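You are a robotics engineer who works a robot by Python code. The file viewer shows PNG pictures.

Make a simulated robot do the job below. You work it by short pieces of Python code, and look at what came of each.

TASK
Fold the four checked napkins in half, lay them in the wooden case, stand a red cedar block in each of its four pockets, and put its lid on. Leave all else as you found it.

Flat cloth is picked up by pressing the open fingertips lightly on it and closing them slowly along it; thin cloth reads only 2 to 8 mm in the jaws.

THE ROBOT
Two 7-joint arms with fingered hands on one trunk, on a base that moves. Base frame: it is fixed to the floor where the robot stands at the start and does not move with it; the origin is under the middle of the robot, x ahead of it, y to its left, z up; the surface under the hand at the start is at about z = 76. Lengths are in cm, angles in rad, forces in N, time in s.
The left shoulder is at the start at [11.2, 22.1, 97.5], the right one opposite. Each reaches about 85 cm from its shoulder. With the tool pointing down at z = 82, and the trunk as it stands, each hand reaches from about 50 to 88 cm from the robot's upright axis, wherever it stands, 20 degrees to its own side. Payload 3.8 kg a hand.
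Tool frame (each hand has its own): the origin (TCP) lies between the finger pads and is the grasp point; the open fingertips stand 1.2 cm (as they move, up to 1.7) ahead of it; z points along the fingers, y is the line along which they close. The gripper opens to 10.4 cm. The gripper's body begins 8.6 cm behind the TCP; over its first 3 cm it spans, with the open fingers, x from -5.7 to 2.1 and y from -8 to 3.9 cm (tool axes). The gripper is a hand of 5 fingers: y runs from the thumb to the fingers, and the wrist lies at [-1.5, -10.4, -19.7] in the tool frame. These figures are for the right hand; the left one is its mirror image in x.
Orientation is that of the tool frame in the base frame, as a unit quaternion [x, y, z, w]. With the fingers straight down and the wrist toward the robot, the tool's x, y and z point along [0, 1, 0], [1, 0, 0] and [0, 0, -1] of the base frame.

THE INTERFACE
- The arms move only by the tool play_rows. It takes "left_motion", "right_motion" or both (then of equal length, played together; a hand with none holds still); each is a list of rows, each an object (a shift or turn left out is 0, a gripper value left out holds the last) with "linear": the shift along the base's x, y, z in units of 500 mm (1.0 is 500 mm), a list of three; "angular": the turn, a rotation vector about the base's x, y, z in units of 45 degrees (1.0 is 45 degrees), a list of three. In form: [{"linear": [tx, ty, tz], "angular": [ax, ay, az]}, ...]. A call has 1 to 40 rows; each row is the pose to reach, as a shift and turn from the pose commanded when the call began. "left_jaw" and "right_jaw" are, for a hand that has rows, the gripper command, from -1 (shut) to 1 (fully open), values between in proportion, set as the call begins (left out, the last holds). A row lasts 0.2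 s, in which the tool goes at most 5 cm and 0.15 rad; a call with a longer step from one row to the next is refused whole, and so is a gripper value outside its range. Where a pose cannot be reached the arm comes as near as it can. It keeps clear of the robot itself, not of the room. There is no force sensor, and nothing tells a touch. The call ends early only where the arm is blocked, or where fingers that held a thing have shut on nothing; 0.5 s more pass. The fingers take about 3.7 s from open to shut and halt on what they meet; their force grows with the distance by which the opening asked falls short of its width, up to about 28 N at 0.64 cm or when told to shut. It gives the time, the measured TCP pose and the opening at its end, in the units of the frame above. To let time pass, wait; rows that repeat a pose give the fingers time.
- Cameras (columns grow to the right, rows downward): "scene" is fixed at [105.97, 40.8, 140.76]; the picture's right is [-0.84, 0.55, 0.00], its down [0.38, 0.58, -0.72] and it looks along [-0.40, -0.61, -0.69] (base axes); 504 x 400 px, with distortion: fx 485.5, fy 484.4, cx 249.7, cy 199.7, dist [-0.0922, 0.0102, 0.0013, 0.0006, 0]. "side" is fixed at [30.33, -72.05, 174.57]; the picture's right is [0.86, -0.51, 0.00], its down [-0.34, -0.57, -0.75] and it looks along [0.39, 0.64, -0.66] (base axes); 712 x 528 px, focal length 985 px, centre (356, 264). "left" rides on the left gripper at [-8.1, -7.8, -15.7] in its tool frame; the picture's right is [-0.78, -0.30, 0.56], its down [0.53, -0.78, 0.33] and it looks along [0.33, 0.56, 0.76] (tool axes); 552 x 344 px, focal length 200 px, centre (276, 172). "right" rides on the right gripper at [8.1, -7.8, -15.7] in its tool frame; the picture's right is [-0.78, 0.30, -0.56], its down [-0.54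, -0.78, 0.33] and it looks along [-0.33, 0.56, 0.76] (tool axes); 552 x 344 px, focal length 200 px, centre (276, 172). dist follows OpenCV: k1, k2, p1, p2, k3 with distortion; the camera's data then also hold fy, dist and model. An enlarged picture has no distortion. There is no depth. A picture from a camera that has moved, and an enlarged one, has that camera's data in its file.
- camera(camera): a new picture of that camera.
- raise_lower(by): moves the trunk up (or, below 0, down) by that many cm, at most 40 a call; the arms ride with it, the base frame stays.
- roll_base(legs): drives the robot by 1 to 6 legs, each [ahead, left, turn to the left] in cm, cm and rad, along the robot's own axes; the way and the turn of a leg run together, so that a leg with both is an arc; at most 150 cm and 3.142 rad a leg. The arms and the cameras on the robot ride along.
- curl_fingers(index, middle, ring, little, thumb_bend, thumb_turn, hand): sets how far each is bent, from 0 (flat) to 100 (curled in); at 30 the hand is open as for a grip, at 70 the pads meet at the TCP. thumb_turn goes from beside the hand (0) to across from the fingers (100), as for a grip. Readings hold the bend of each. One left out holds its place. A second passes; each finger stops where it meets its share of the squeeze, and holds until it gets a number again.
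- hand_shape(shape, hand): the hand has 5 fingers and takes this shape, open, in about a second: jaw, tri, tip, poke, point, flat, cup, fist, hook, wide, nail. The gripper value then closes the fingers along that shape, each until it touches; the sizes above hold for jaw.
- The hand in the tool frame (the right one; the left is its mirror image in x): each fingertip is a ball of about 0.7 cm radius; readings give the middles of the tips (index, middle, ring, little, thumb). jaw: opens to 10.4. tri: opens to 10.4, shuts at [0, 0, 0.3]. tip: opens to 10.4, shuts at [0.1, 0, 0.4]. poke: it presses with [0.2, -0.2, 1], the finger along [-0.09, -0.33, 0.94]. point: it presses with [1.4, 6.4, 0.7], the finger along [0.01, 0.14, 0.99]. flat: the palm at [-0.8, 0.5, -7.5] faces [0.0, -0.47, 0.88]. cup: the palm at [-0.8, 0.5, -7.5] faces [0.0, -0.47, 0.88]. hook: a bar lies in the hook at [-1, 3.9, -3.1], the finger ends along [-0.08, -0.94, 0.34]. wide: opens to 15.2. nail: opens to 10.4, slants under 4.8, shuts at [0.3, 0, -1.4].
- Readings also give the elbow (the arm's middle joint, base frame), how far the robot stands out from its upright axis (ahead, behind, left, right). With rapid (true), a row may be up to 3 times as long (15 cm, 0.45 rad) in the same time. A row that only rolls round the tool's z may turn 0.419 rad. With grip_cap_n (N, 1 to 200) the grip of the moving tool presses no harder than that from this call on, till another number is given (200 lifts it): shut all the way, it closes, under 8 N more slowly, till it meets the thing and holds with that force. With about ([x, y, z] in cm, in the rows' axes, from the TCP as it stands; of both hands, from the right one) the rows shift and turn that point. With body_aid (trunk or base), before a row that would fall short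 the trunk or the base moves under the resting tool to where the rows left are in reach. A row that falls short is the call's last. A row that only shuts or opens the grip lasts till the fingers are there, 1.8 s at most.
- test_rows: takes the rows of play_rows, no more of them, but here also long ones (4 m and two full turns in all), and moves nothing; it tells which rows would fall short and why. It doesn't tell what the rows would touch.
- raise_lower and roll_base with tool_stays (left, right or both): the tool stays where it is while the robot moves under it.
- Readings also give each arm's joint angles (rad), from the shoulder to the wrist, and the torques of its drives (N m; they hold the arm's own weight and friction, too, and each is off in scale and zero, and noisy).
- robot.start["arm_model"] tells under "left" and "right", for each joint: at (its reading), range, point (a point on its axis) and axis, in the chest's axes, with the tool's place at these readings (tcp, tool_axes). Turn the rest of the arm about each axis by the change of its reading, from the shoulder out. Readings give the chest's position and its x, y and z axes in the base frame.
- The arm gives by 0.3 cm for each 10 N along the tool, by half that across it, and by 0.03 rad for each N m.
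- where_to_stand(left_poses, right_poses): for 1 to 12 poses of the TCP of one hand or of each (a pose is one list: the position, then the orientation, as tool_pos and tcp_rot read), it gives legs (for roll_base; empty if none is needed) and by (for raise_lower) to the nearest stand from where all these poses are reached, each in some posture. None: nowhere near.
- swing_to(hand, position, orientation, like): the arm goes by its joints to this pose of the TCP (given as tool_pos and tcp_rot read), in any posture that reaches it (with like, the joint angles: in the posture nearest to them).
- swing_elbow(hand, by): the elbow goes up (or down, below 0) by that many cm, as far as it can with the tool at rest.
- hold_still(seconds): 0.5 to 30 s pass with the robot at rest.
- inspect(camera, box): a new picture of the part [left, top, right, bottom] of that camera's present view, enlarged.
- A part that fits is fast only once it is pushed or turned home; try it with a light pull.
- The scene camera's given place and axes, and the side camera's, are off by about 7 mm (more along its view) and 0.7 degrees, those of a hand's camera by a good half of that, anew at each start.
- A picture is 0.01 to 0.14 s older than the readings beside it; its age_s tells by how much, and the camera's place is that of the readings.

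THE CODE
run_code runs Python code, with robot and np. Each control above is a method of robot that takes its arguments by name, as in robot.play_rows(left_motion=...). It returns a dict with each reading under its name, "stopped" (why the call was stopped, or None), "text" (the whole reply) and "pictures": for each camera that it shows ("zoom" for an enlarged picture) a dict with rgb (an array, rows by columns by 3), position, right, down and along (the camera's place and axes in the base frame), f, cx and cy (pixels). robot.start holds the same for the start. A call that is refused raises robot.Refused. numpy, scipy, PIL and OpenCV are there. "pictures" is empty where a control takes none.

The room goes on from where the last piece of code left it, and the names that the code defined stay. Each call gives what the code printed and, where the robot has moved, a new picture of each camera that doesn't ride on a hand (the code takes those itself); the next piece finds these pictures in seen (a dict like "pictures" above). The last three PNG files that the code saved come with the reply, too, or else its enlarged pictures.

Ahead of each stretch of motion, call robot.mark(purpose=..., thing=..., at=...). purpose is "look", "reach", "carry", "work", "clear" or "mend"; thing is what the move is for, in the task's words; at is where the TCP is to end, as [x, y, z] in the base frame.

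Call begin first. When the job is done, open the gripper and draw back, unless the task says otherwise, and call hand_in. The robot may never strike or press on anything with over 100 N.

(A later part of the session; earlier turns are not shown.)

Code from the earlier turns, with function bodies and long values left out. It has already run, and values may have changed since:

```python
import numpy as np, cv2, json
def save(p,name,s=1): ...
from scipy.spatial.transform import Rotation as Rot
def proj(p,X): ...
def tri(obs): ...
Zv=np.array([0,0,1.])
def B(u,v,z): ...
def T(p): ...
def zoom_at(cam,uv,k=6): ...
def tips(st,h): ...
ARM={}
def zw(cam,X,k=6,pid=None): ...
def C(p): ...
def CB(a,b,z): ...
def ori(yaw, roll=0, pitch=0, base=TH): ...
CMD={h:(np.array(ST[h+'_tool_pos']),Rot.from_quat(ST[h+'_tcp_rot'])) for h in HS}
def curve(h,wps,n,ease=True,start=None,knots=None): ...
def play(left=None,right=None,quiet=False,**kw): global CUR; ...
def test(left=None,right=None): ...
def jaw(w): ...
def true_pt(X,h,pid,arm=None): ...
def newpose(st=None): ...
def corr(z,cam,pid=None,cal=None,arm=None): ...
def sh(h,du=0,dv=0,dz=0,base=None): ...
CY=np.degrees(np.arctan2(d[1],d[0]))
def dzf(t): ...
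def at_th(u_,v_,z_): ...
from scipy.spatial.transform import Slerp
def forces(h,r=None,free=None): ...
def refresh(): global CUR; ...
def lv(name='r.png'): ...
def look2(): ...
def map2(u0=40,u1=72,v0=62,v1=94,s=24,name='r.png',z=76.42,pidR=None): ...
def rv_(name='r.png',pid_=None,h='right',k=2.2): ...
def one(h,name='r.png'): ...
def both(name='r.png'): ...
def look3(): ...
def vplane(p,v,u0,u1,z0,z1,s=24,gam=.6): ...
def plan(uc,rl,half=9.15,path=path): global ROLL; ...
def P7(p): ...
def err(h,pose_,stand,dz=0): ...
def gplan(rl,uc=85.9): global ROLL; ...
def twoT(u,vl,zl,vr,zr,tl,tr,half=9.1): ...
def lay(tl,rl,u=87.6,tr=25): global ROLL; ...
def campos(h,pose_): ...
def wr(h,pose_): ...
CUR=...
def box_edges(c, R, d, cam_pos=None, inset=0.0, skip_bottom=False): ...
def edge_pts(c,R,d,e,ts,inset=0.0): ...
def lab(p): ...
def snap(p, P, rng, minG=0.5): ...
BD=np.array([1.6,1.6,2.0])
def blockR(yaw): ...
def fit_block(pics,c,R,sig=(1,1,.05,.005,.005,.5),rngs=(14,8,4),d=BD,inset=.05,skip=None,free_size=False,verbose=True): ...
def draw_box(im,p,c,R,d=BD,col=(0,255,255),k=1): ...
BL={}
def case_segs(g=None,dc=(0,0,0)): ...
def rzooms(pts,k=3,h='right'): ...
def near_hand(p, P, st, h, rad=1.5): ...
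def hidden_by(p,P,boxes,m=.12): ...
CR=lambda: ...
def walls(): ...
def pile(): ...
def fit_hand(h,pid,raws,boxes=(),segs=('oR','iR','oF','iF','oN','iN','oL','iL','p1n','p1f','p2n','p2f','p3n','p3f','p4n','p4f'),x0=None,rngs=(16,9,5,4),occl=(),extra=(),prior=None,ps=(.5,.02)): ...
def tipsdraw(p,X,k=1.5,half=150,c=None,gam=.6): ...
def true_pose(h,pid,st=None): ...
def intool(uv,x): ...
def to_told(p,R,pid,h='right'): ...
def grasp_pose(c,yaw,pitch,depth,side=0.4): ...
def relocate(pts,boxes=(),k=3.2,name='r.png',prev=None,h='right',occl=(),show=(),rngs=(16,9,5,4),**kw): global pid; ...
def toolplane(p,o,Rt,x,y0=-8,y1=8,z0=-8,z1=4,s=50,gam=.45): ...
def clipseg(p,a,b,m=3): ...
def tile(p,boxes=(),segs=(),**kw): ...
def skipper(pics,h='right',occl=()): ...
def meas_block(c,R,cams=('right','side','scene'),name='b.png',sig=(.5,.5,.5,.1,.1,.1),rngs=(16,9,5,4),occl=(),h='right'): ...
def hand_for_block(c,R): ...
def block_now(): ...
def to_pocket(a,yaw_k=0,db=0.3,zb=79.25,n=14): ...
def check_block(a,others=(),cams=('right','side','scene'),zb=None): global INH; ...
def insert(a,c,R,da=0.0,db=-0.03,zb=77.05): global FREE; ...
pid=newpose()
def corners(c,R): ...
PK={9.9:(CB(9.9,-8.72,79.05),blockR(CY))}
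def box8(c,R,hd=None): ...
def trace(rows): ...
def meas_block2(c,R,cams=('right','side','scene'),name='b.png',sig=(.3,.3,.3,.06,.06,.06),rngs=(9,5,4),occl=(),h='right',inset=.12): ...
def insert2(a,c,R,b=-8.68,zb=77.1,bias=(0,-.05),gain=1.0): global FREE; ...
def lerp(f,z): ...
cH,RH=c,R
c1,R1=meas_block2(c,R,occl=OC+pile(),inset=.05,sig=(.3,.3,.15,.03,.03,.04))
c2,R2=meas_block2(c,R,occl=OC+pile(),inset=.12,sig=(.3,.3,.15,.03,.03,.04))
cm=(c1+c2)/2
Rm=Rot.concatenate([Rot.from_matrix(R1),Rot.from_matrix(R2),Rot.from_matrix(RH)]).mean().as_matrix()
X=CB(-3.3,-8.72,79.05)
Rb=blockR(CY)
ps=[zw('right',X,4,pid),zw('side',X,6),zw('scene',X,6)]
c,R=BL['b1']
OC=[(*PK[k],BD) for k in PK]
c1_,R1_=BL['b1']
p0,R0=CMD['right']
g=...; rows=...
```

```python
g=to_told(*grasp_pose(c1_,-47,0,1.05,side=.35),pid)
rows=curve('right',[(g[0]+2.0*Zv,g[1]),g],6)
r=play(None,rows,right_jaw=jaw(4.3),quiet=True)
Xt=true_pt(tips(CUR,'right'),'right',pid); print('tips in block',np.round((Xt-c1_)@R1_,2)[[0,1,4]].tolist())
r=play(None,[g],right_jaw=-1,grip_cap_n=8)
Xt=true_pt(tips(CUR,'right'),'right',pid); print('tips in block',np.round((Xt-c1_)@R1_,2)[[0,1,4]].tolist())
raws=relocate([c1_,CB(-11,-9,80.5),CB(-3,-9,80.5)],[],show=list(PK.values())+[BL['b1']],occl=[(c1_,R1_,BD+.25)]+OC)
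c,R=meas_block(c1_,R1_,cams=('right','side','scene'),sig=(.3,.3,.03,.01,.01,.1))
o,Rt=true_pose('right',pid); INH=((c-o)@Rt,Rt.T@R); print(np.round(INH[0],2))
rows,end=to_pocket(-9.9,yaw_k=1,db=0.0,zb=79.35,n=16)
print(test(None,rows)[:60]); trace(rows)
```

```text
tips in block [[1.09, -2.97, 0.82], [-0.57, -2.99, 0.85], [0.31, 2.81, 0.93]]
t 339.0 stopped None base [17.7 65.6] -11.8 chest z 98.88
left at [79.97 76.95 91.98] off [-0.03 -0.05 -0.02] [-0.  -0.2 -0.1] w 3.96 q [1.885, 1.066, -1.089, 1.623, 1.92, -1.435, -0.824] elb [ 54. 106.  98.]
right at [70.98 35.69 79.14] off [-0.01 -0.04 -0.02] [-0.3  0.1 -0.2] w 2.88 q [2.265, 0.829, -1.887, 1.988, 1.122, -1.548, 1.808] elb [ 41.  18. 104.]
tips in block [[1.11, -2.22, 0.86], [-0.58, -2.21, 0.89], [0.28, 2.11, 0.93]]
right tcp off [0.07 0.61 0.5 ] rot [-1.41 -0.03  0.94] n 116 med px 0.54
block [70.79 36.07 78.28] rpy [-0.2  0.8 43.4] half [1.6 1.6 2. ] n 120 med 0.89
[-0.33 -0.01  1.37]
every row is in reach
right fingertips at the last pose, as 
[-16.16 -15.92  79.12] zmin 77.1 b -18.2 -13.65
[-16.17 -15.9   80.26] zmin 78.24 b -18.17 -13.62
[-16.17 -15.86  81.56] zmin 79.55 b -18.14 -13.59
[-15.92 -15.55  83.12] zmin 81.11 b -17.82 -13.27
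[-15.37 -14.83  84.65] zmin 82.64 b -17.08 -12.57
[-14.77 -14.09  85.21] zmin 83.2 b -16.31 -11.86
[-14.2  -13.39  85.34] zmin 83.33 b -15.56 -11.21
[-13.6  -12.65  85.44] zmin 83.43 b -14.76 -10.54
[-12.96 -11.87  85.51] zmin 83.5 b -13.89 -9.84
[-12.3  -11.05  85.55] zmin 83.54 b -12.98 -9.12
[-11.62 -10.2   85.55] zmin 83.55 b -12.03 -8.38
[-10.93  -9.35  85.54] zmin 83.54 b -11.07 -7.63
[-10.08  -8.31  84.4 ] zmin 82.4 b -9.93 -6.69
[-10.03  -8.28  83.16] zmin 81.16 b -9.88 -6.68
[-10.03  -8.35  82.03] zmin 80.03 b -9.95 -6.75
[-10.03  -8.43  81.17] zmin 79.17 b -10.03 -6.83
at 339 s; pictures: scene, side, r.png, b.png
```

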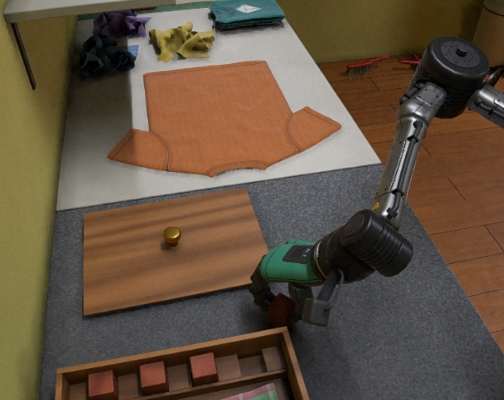

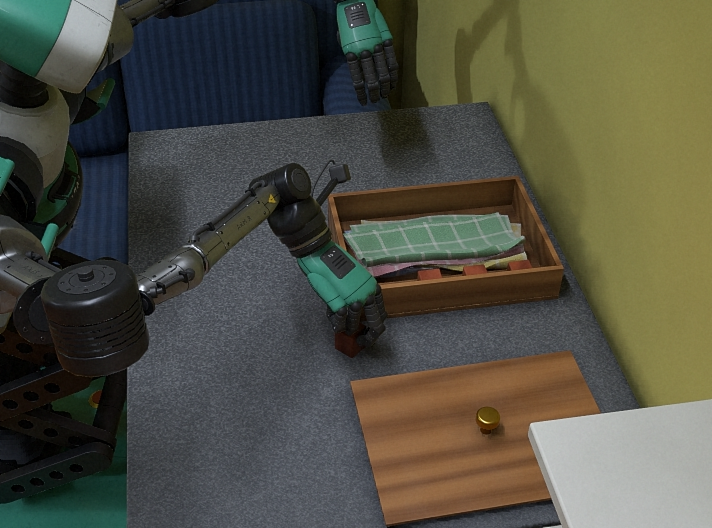

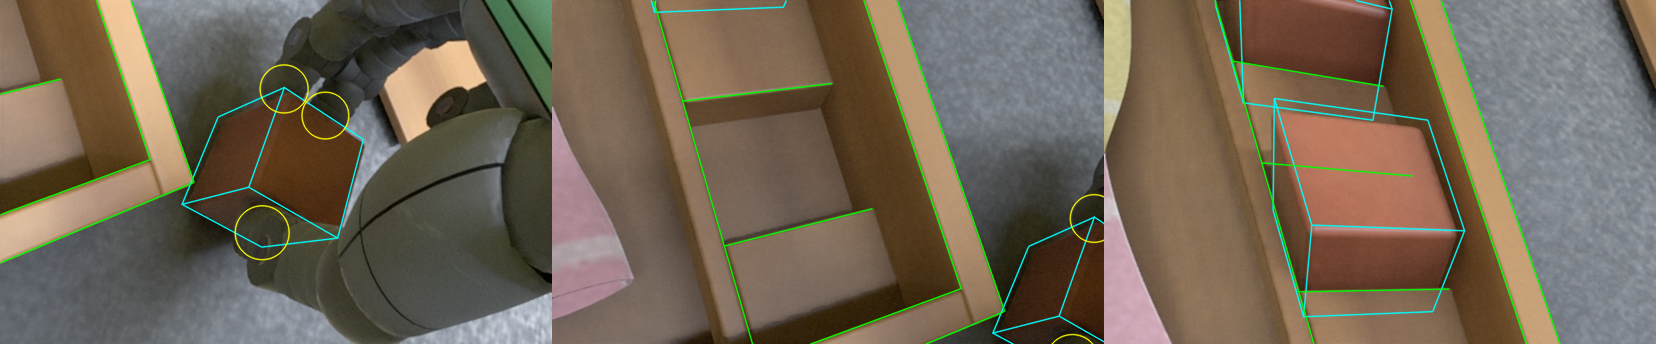

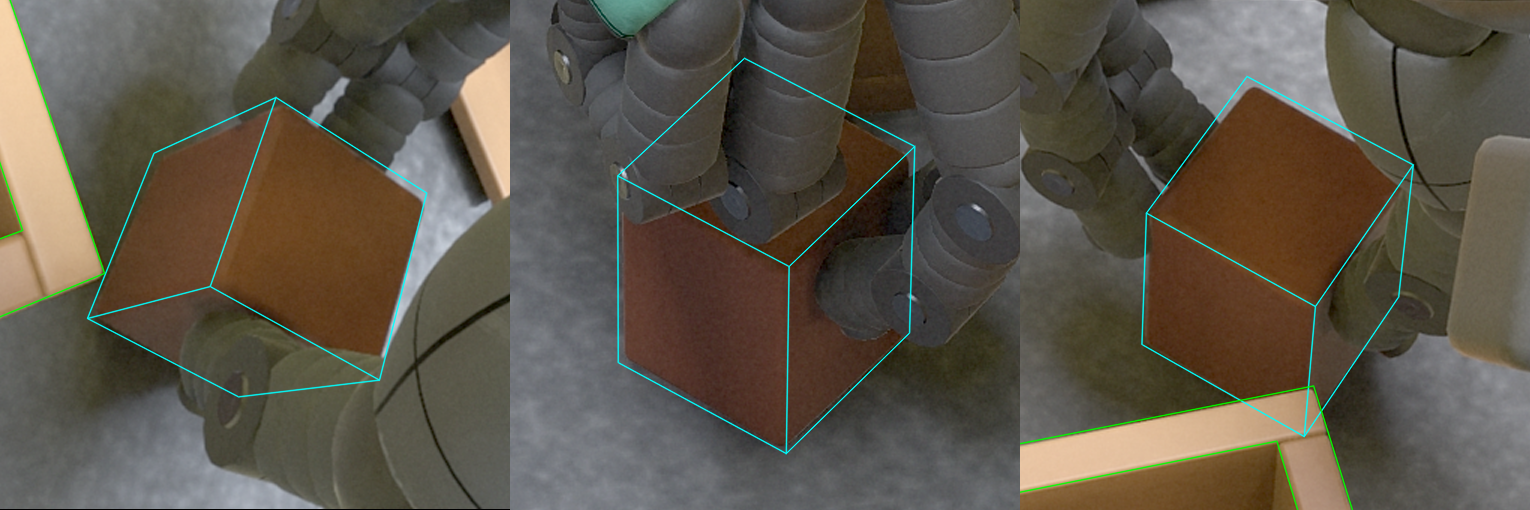

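```python
c=c-0.1*Zv; INH=((c-o)@Rt,Rt.T@R)
rows,end=to_pocket(-9.9,yaw_k=1,db=-0.05,zb=79.5,n=16)
robot.mark(purpose='carry',thing='red cedar block',at=list(map(float,end[0])))
r=play(None,rows)
c,R=block_now()
raws=relocate([CB(-6,-9,80.5),CB(-13,-6,81),CB(2,-9,80.5)],[],show=list(PK.values())+[(c,R)],occl=[(c,R,BD+.25)]+OC)
c,R=block_now(); print('by hand',np.round(C(c-2*R[:,2]),2)); cH,RH=c,R
c1,R1=meas_block2(c,R,occl=OC+pile(),inset=.05,sig=(.3,.3,.15,.03,.03,.04))
c2,R2=meas_block2(c,R,occl=OC+pile(),inset=.12,sig=(.3,.3,.15,.03,.03,.04))
```

```text
t 342.7 stopped None base [17.7 65.6] -11.8 chest z 98.91
left at [79.98 76.94 92.01] off [-0.02 -0.06  0.01] [-0.  -0.2 -0.1] w 3.96 q [1.883, 1.066, -1.089, 1.623, 1.92, -1.435, -0.824] elb [ 54. 106.  98.]
right at [77.15 43.05 82.49] off [0.04 0.02 0.02] [0.3 0.1 0.1] w 2.81 q [2.234, 0.771, -1.785, 1.824, 1.255, -1.1, 1.014] elb [ 42.  19. 104.]
right tcp off [0.03 0.76 0.19] rot [-1.44  0.05  1.09] n 128 med px 0.34
by hand [-9.92 -8.47 79.21]
block [77.08 43.46 81.38] rpy [ 0.8 -0.3 88.3] half [1.6 1.6 2. ] n 86 med 0.6
bottom [[-8.44, -10.13, 79.35], [-11.64, -10.08, 79.39], [-8.38, -6.93, 79.36], [-11.58, -6.88, 79.41]] centre [-10.01  -8.5   79.38]
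block [77.09 43.52 81.32] rpy [ 0.5 -1.4 91.6] half [1.6 1.6 2. ] n 75 med 1.02
bottom [[-8.32, -9.94, 79.27], [-11.52, -10.07, 79.3], [-8.46, -6.74, 79.35], [-11.66, -6.88, 79.37]] centre [-9.99 -8.41 79.32]
at 343 s; pictures: scene, side, r.png, b.png
```

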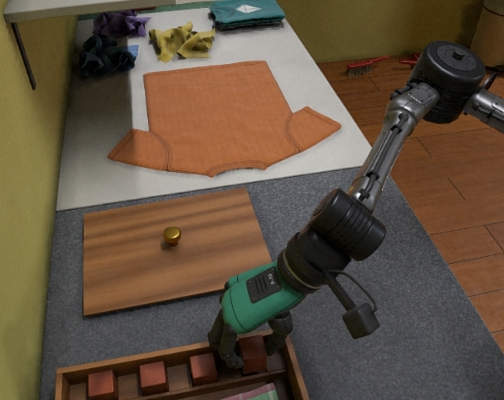

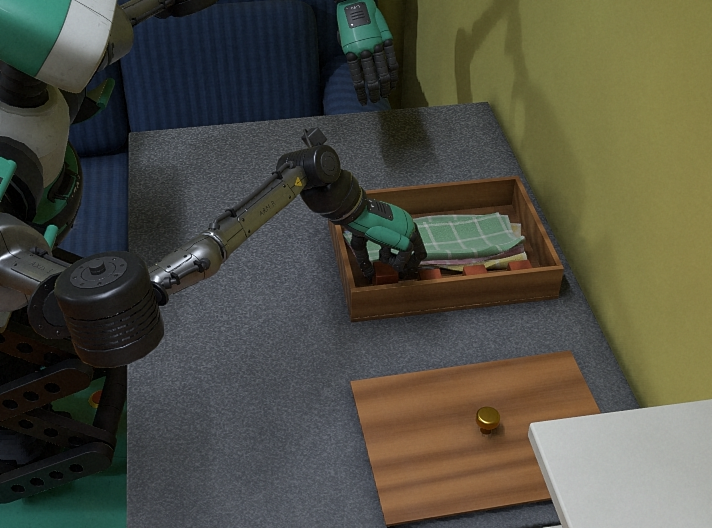

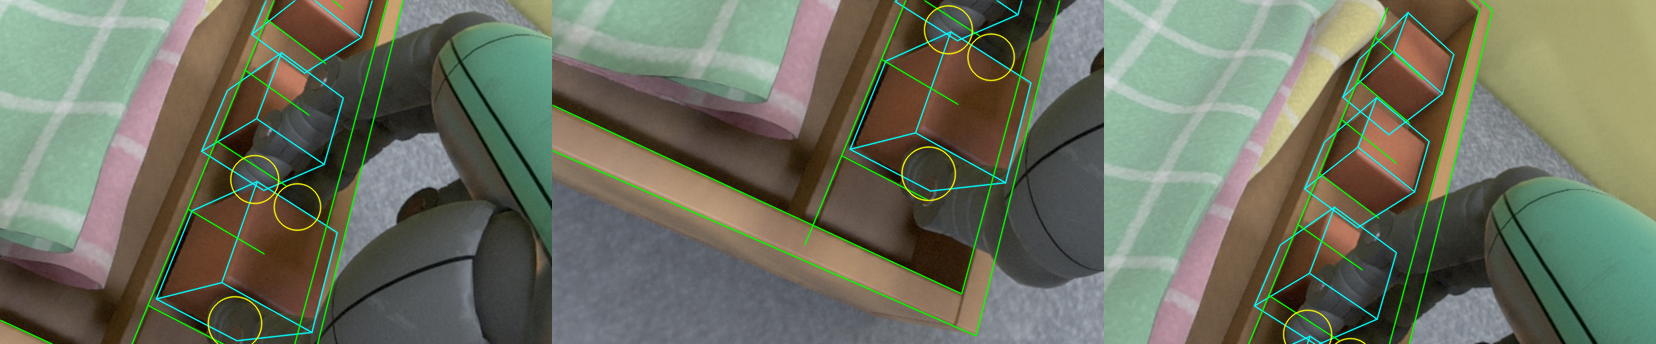

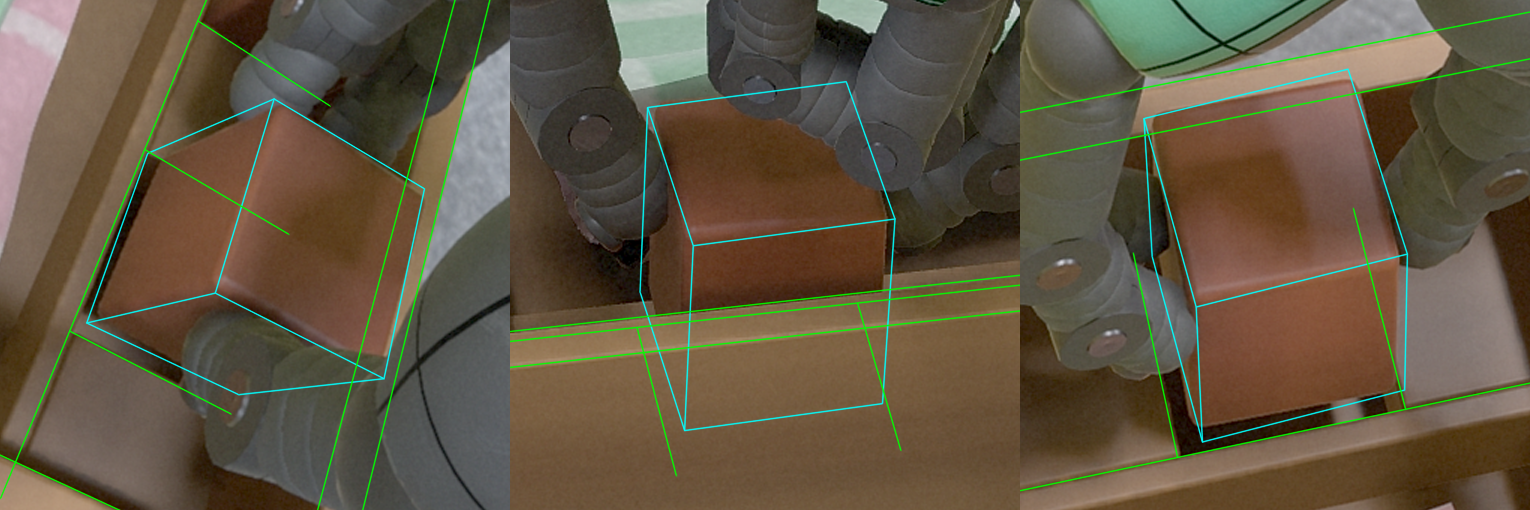

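```python
r=insert2(-9.9,c1+B(.02,0,-.03),R1,b=-8.67,bias=(0,0),gain=.7)
X=CB(-9.9,-8.72,79.05); Rb=blockR(CY)
ps=[zw('right',X,4,pid),zw('side',X,6),zw('scene',X,6)]
save(np.hstack([tile(p,[(X,Rb)],[],X=X,half=170,k=1.5,gam=.6) for p in ps]),'b.png')
K=B(84.9,18.1,79)
save(np.hstack([cv2.resize(zw('side',K,6)['rgb'],(712,528)),cv2.resize(zw('scene',K,6)['rgb'],(672,528))]),'k.png')
```

```text
above divider: foot at [-9.9  -8.68 78.92]
t 344.9 stopped None base [17.7 65.6] -11.8 chest z 98.92
left at [79.97 76.95 91.98] off [-0.03 -0.05 -0.02] [-0.  -0.2 -0.1] w 3.96 q [1.883, 1.066, -1.089, 1.623, 1.92, -1.435, -0.824] elb [ 54. 106.  98.]
right at [77.14 42.83 80.26] off [-0.06 -0.08  0.02] [-0.1  0.1 -0.3] w 2.83 q [2.194, 0.782, -1.803, 1.838, 1.196, -1.063, 1.033] elb [ 42.  19. 103.]
foot at [-9.96 -8.81 77.12]
   right thumb/fingers N [-1.1  0.7] dt [ 0.32  0.87  0.14  0.71  0.01  0.02 -0.03] res [ 0.15  0.86 -0.01  0.73  0.01  0.01 -0.03] off z 0.02 tips z [79.95 79.86 79.92]
at 345 s; pictures: scene, side, b.png, k.png
```

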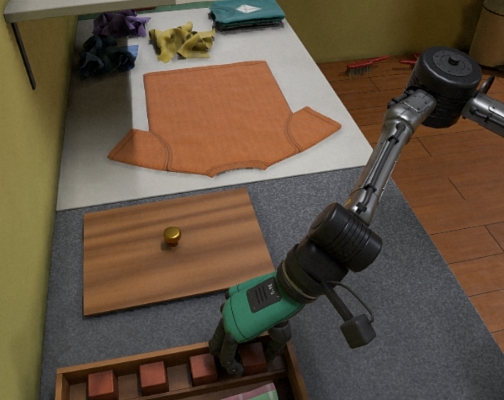

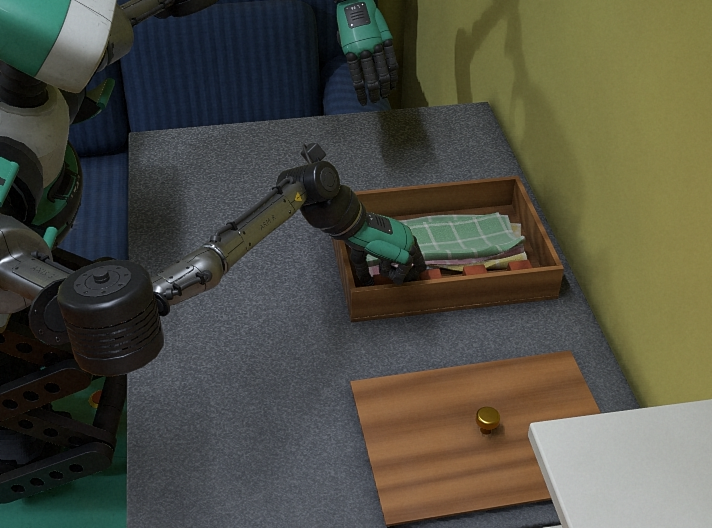

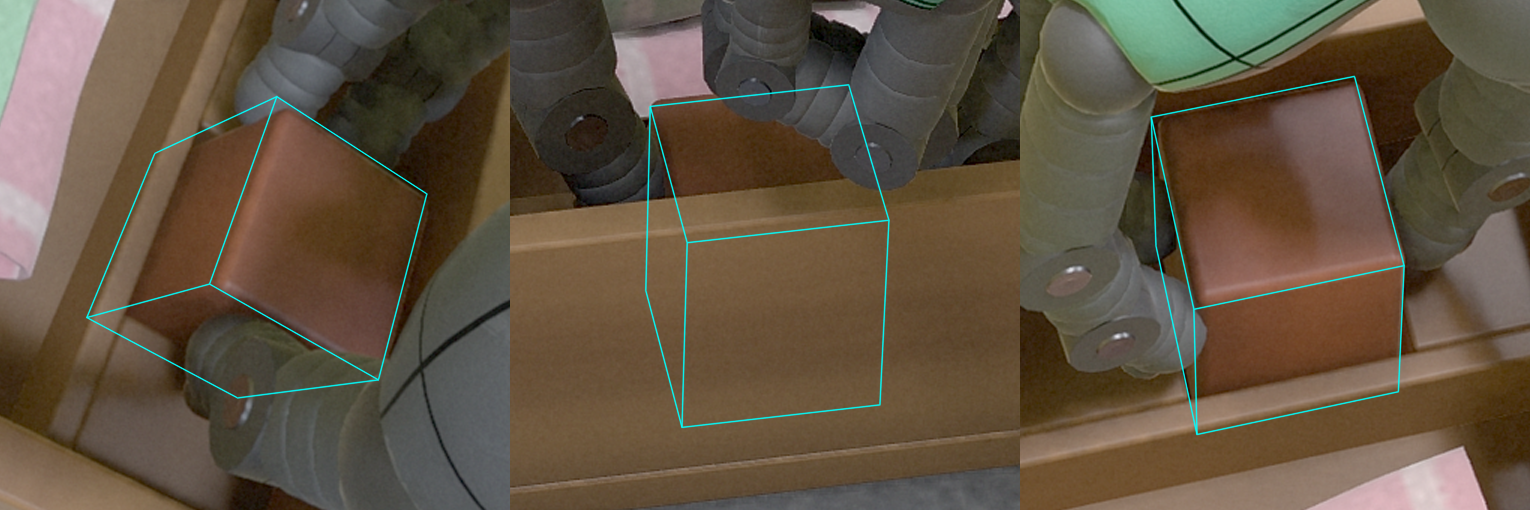

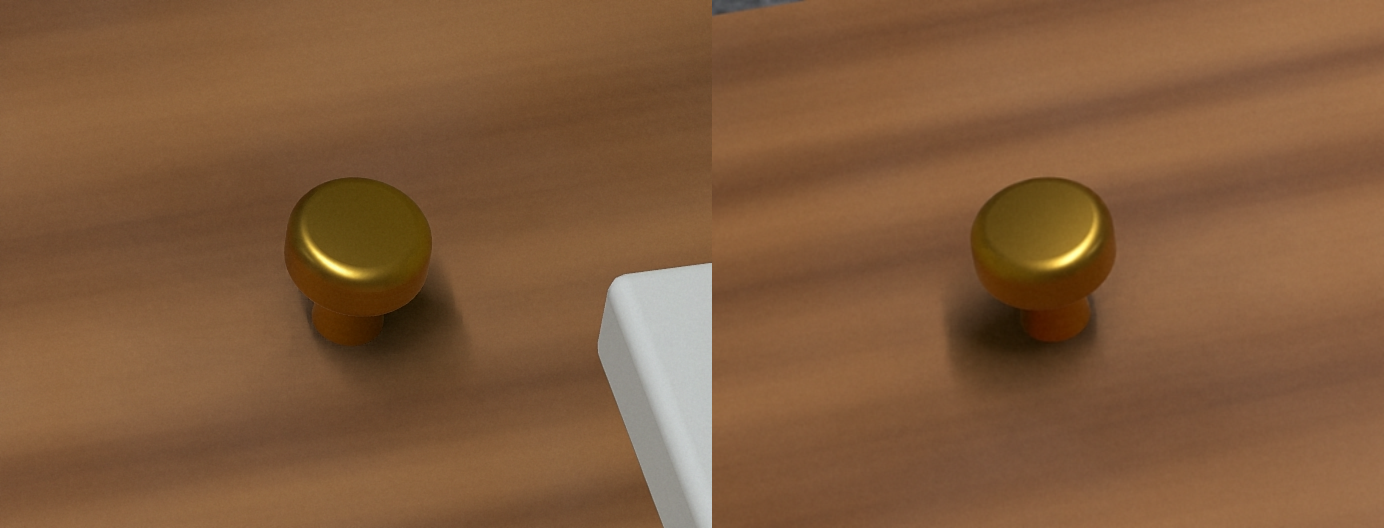

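```python
PK[-9.9]=(CB(-9.9,-8.75,79.05),blockR(CY)); OC=[(*PK[k],BD) for k in PK]
pS=zw('side',K,6); pC=zw('scene',K,6)
s=504/672
Xtop=tri([(pS,(358,225)),(pC,((1042-712)*s,223*s))]) if False else None
def tri2(obs):
    A=np.zeros((3,3)); b=np.zeros(3)
    for p,uv in obs:
        o_=np.array(p['position']); d=np.array(p['along'])+np.array(p['right'])*(uv[0]-p['cx'])/p['f']+np.array(p['down'])*(uv[1]-p['cy'])/p['f']; d/=np.linalg.norm(d)
        M=np.eye(3)-np.outer(d,d); A+=M; b+=M@o_
    return np.linalg.solve(A,b)
print('top',np.round(T(tri2([(pS,(358,225)),(pC,((1042-712)*s,222*s))])),2))
print('foot',np.round(T(tri2([(pS,(348,321)),(pC,((1056-712)*s,317*s))])),2))
for p,wpx in((pS,147),(pC,146*s)): print('dia',wpx/p['f']*((K+Zv-p['position'])@np.asarray(p['along'])))
```

```text
top [84.86 18.1  80.21]
foot [84.91 18.05 77.15]
dia 3.045440370054546
dia 3.077864755940413
at 345 s; pictures: 1357_zoom.png, 1358_zoom.png
```

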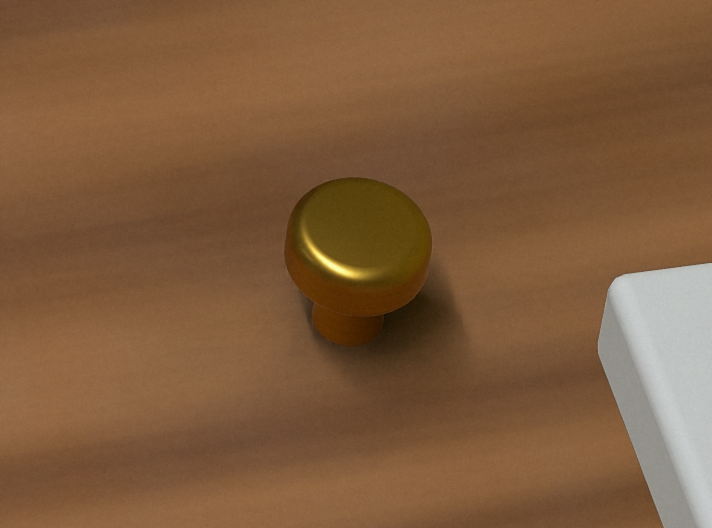

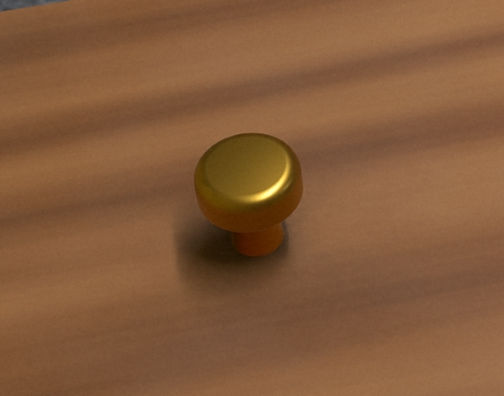

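```python
KN=B(84.88,18.08,0)
def circ(im,p,cen,r,col):
    th=np.linspace(0,2*np.pi,90); P=cen+np.stack([np.cos(th),np.sin(th),0*th],1)*r
    cv2.polylines(im,[np.round(proj(p,P)*16).astype(np.int32)],True,col,1,cv2.LINE_AA,4)
ims=[]
for p in(pS,pC):
    im=np.ascontiguousarray(p['rgb'].copy())
    circ(im,p,KN+80.2*Zv,1.15,(0,255,255)); circ(im,p,KN+79.1*Zv,1.5,(255,0,255)); circ(im,p,KN+77.2*Zv,.75,(0,255,0))
    uv=proj(p,KN+79*Zv).astype(int); h=int(130*p['rgb'].shape[0]/528); ims.append(cv2.resize(im[uv[1]-h:uv[1]+h,uv[0]-h:uv[0]+h],(600,600),interpolation=cv2.INTER_CUBIC))
save(np.hstack(ims),'k.png')
LD=np.array([15.3,11.2,.3]); Lc=B(84.89,18.07,76.92); LR=blockR(.5)
cor=box8(Lc,LR,LD)[4:]
pics=[zw('side',x,6) for x in cor]+[zw('scene',x,6) for x in cor]
save(np.vstack([np.hstack([tile(p,[],[(cor[i],cor[j]) for i,j in((0,1),(1,3),(3,2),(2,0))],X=x,half=130,k=1.4,gam=.7) for p,x in zip(pics[k*4:k*4+4],cor)]) for k in(0,1)]),'l.png')
```

```text
at 345 s; pictures: k.png, l.png
```

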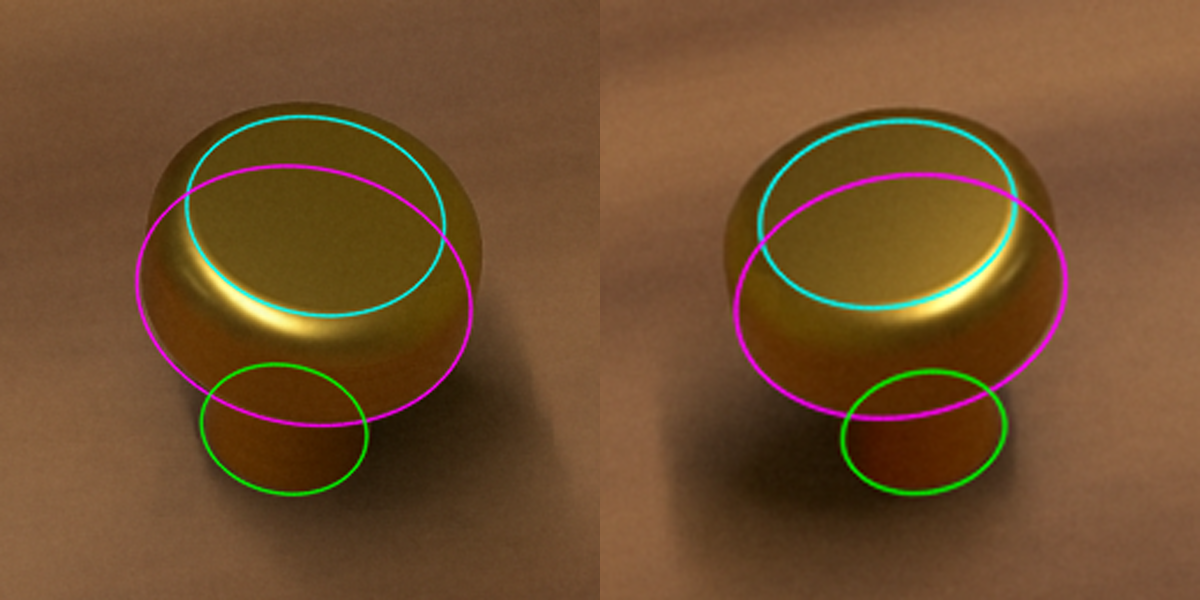

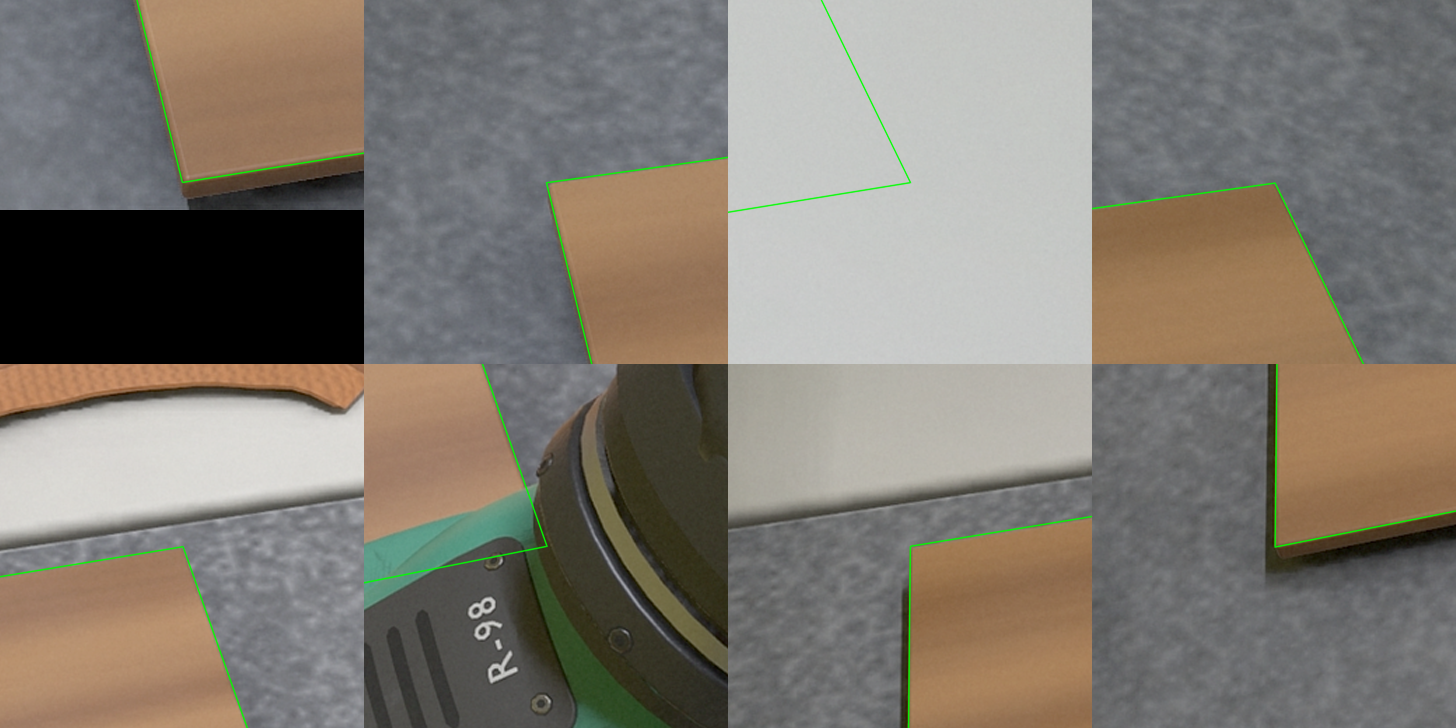

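```python
def knob_pose(yaw,z=79.45,side=.2):
    R=ori(yaw,0,0); return KN+z*Zv+side*R.apply([1,0,0])-R.apply([0,0,.35]),R
KY=-5
g=to_told(*knob_pose(KY),pid); g=(g[0]+B(-.1,-.3,0),g[1]); hov=(g[0]+3.0*Zv,g[1])
p0,R0=CMD['right']; S_=Slerp([0,1],Rot.concatenate([R0,g[1]]))
rows=curve('right',[(p0+2.5*Zv,R0),lerp(.015,84.7),lerp(.25,86.3),lerp(.7,86),lerp(.98,84.0),hov],15)
for p,r_ in rows: print(np.round(T(p),1),end=' ')
print(test(None,rows+[g])[:60])
robot.mark(purpose='clear',thing='red cedar block',at=list(map(float,p0+4*Zv)))
r=play(None,[sh('right')],right_jaw=jaw(3.6),quiet=True)
robot.mark(purpose='reach',thing='lid',at=list(map(float,g[0])))
r=play(None,rows)
def lid_segs(c,R,top=True):
    q=box8(c,R,LD)[4:] if top else box8(c,R,LD)[:4]; return [(q[i],q[j]) for i,j in((0,1),(1,3),(3,2),(2,0))]
LD=np.array([15.3,11.2,.21]); Lc=B(84.89,18.07,77.01)
im=robot.camera(camera='right')['pictures']['right']['rgb']; save(cv2.resize(im,None,fx=2,fy=2),'r0.png')
im=zw('left',CB(0,0,80),2.2)['rgb']; save(cv2.resize(im,None,fx=2,fy=2),'l0.png')
save(zw('side',CB(0,0,80),2.6)['rgb'],'s0.png')
```

```text
[77.2 42.9 81.3] [77.2 42.9 82.8] [77.3 42.5 84.7] [77.7 41.1 85.5] [78.5 38.4 86.2] [79.4 35.6 86.3] [80.1 32.9 86.3] [81.  30.2 86.2] [81.8 27.5 86.1] [82.5 24.9 86. ] [83.3 22.3 85.7] [84.  19.9 85.1] [84.4 18.3 84.5] [84.7 17.5 83.7] [84.8 17.2 82.6] every row is in reach
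right fingertips at the last pose, as 
t 349.8 stopped None base [17.7 65.6] -11.8 chest z 98.95
left at [79.97 76.95 91.99] off [-0.03 -0.05 -0.01] [-0.  -0.2 -0.1] w 3.96 q [1.883, 1.066, -1.091, 1.621, 1.92, -1.433, -0.826] elb [ 54. 106.  98.]
right at [84.76 17.16 82.66] off [-0.01 -0.06  0.05] [ 0.1 -0.1  0.2] w 3.5 q [2.096, 0.833, -1.691, 1.07, 1.593, -0.976, 0.161] elb [ 41.  18. 101.]
at 350 s; pictures: scene, side, r0.png, l0.png, s0.png
```

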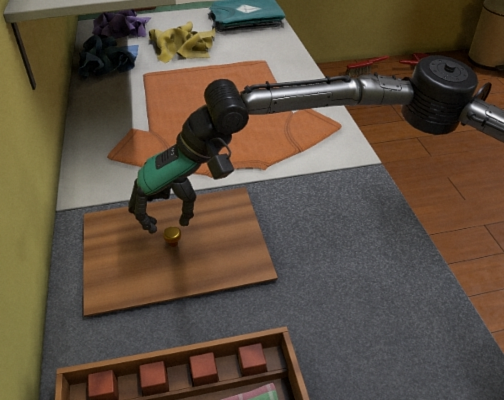

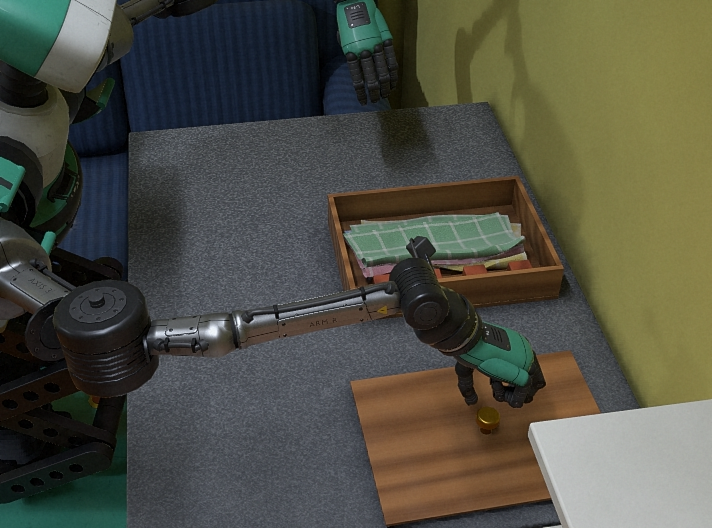

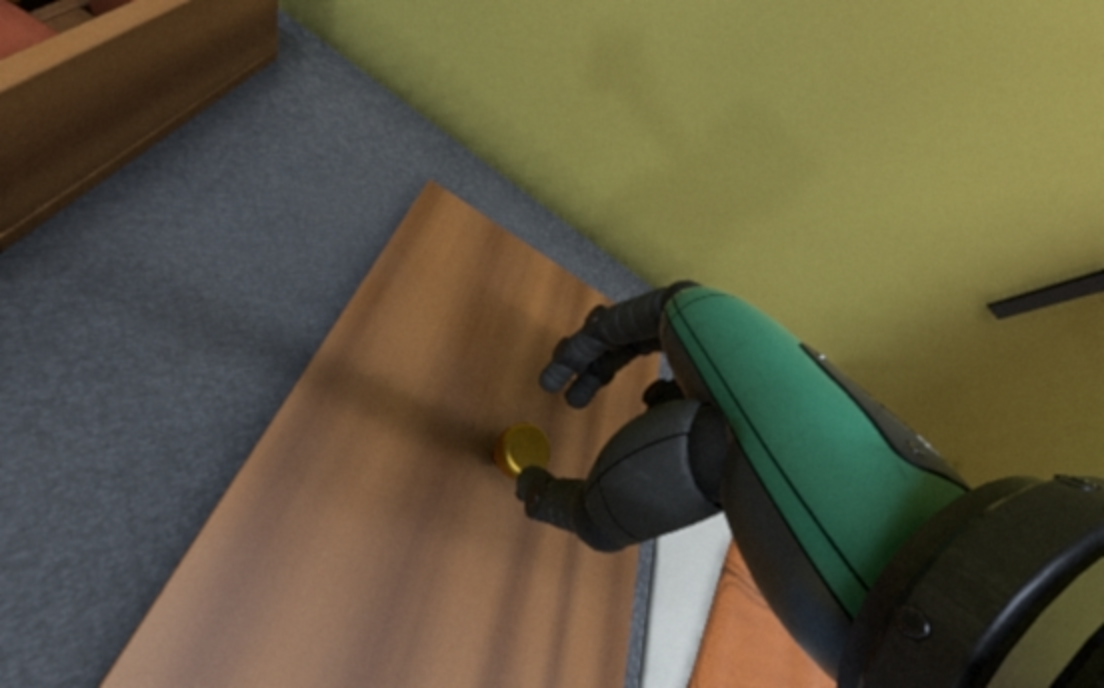

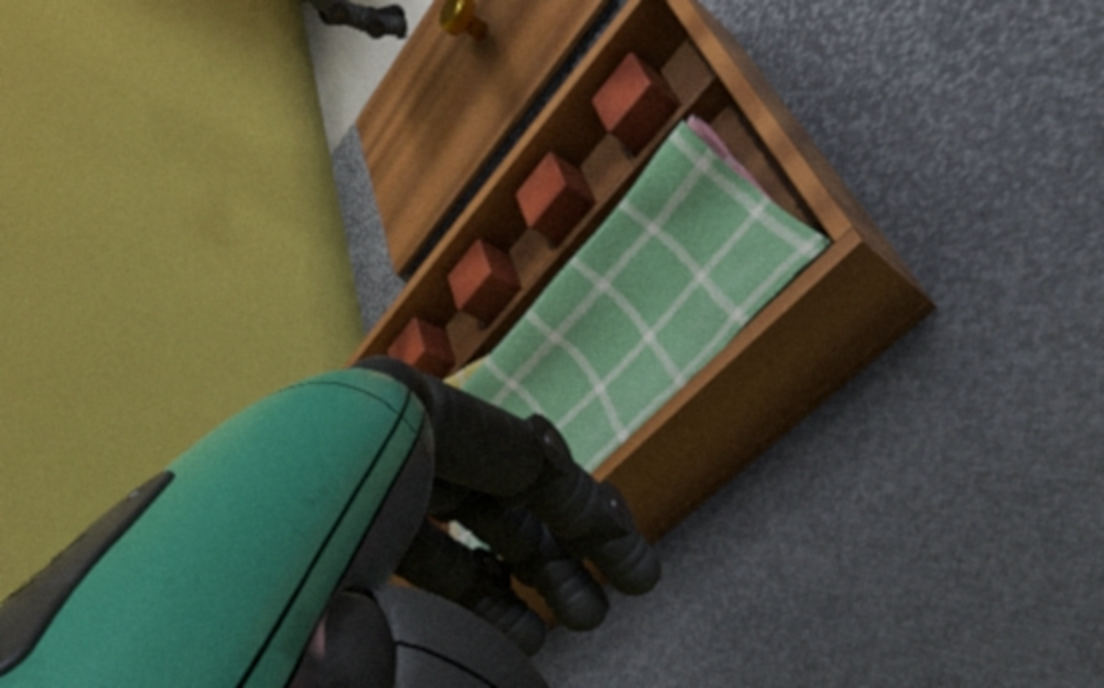

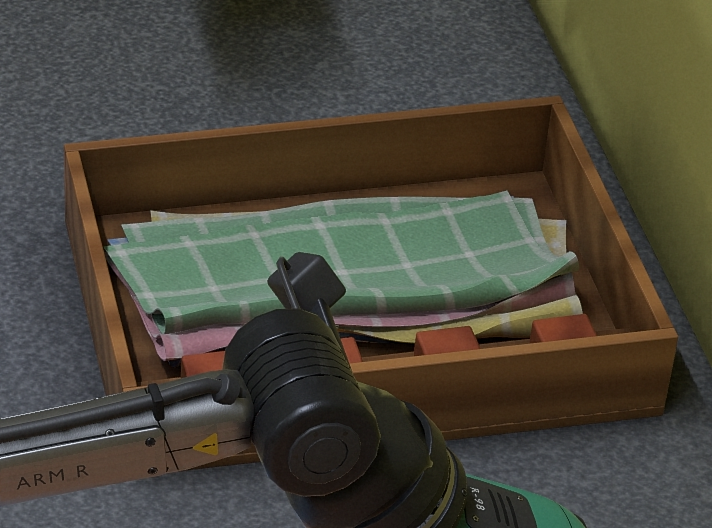

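```python
LS=lid_segs(Lc,LR)
def reloc_lid(pts,segs,k=2.5,kn=None,**kw):
    global pid
    prev=pid; pid=newpose(); x0=ARM['right',prev]; ARM['right',pid]=x0
    b=robot.camera(camera='right')['pictures']['right']; raws=[zoom_at('right',proj(corr(b,'right',pid),X),k) for X in pts]
    fit_hand('right',pid,raws,(),x0=x0,prior=x0,ps=(.3,.01),extra=segs,**kw)
    X=true_pt(tips(CUR,'right'),'right',pid); ims=[]
    for z in raws:
        p=corr(z,'right',pid); im=np.ascontiguousarray(tile(p,[],list(segs)+[s for k_,s in case_segs().items() if k_[0]=='o'],k=1.0))
        if kn is not None: circ(im,p,kn,1.15,(0,255,255)); circ(im,p,kn-1.1*Zv,1.5,(255,0,255))
        for x in X[[0,1,4]]:
            uv=proj(p,x); rad=.75*p['f']/((x-p['position'])@np.asarray(p['along'])); cv2.circle(im,tuple(np.round(uv*16).astype(int)),int(rad*16),(255,255,0),1,cv2.LINE_AA,4)
        ims.append(im)
    save(np.vstack([np.hstack(ims[:2]),np.hstack(ims[2:4])]),'r.png'); return raws
raws=reloc_lid([KN+80*Zv,B(98,26,77.2),B(81,28,77.2),B(78,10,77.2)],LS,kn=KN+80.2*Zv,segs_=None) if False else None
def _fh(*a,**k): return fit_hand(*a,**k)
raws=reloc_lid([KN+80*Zv,B(98,28,77.2),B(82,28,77.2),B(80,10,77.2)],LS,kn=KN+80.2*Zv)
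print(np.round(T(true_pt(tips(CUR,'right'),'right',pid)[[0,1,4]]-KN),2).tolist())
```

```text
right tcp off [0.25 1.25 0.49] rot [-0.77 -0.36  1.28] n 106 med px 0.05
[[2.63, 1.05, 82.75], [2.54, -0.78, 82.82], [-2.47, 0.58, 82.74]]
at 350 s; pictures: r.png
```

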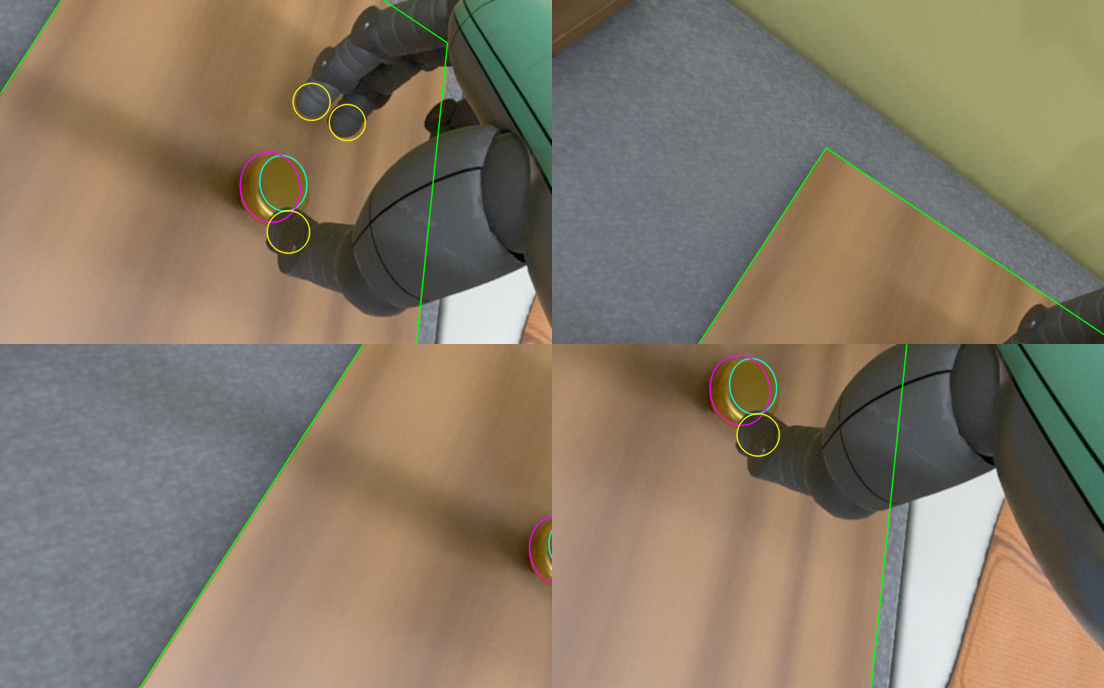

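```python
g=to_told(*knob_pose(KY,z=79.45,side=.1),pid); print(np.round(T(g[0]),2))
rows=curve('right',[(g[0]+1.8*Zv,g[1]),g],5)
r=play(None,rows,right_jaw=jaw(4.1),quiet=True)
print(np.round(T(true_pt(tips(CUR,'right'),'right',pid)[[0,1,4]]-KN),2).tolist()); FREE=r
r=play(None,[g],right_jaw=-1,grip_cap_n=20)
print(np.round(T(true_pt(tips(CUR,'right'),'right',pid)[[0,1,4]]-KN),2).tolist()); forces('right')
save(np.hstack([cv2.resize(zw('side',K,6)['rgb'],(712,528)),cv2.resize(zw('scene',K,6)['rgb'],(672,528))]),'k.png')
raws=reloc_lid([KN+80*Zv,B(98,28,77.2),B(82,28,77.2),B(80,10,77.2)],LS,kn=KN+80.2*Zv)
```

```text
[84.64 16.92 79.31]
[[2.88, 0.73, 79.42], [2.65, -1.09, 79.45], [-2.73, 0.22, 79.58]]
t 353.0 stopped None base [17.7 65.6] -11.8 chest z 98.94
left at [79.97 76.95 91.98] off [-0.03 -0.05 -0.02] [-0.  -0.2 -0.1] w 3.96 q [1.883, 1.066, -1.091, 1.621, 1.92, -1.433, -0.826] elb [ 54. 106.  98.]
right at [84.63 16.93 79.3 ] off [-0.01  0.01 -0.01] [ 0.1 -0.3 -0.1] w 2.05 q [2.04, 0.845, -1.698, 1.091, 1.557, -0.918, 0.187] elb [41. 18. 99.]
[[1.36, 0.88, 79.4], [1.52, -1.0, 79.41], [-2.13, 0.25, 79.47]]
   right thumb/fingers N [ 0.5 -0.6] dt [ 0.24  0.99  0.01 -0.44 -0.12  0.01  0.01] res [ 0.14  0.99 -0.06 -0.43 -0.12 -0.02  0.01] off z -0.01 tips z [78.91 78.89 78.99]
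right tcp off [0.27 1.27 0.5 ] rot [-0.62 -0.39  1.29] n 95 med px 0.04
at 353 s; pictures: scene, side, k.png, r.png
```

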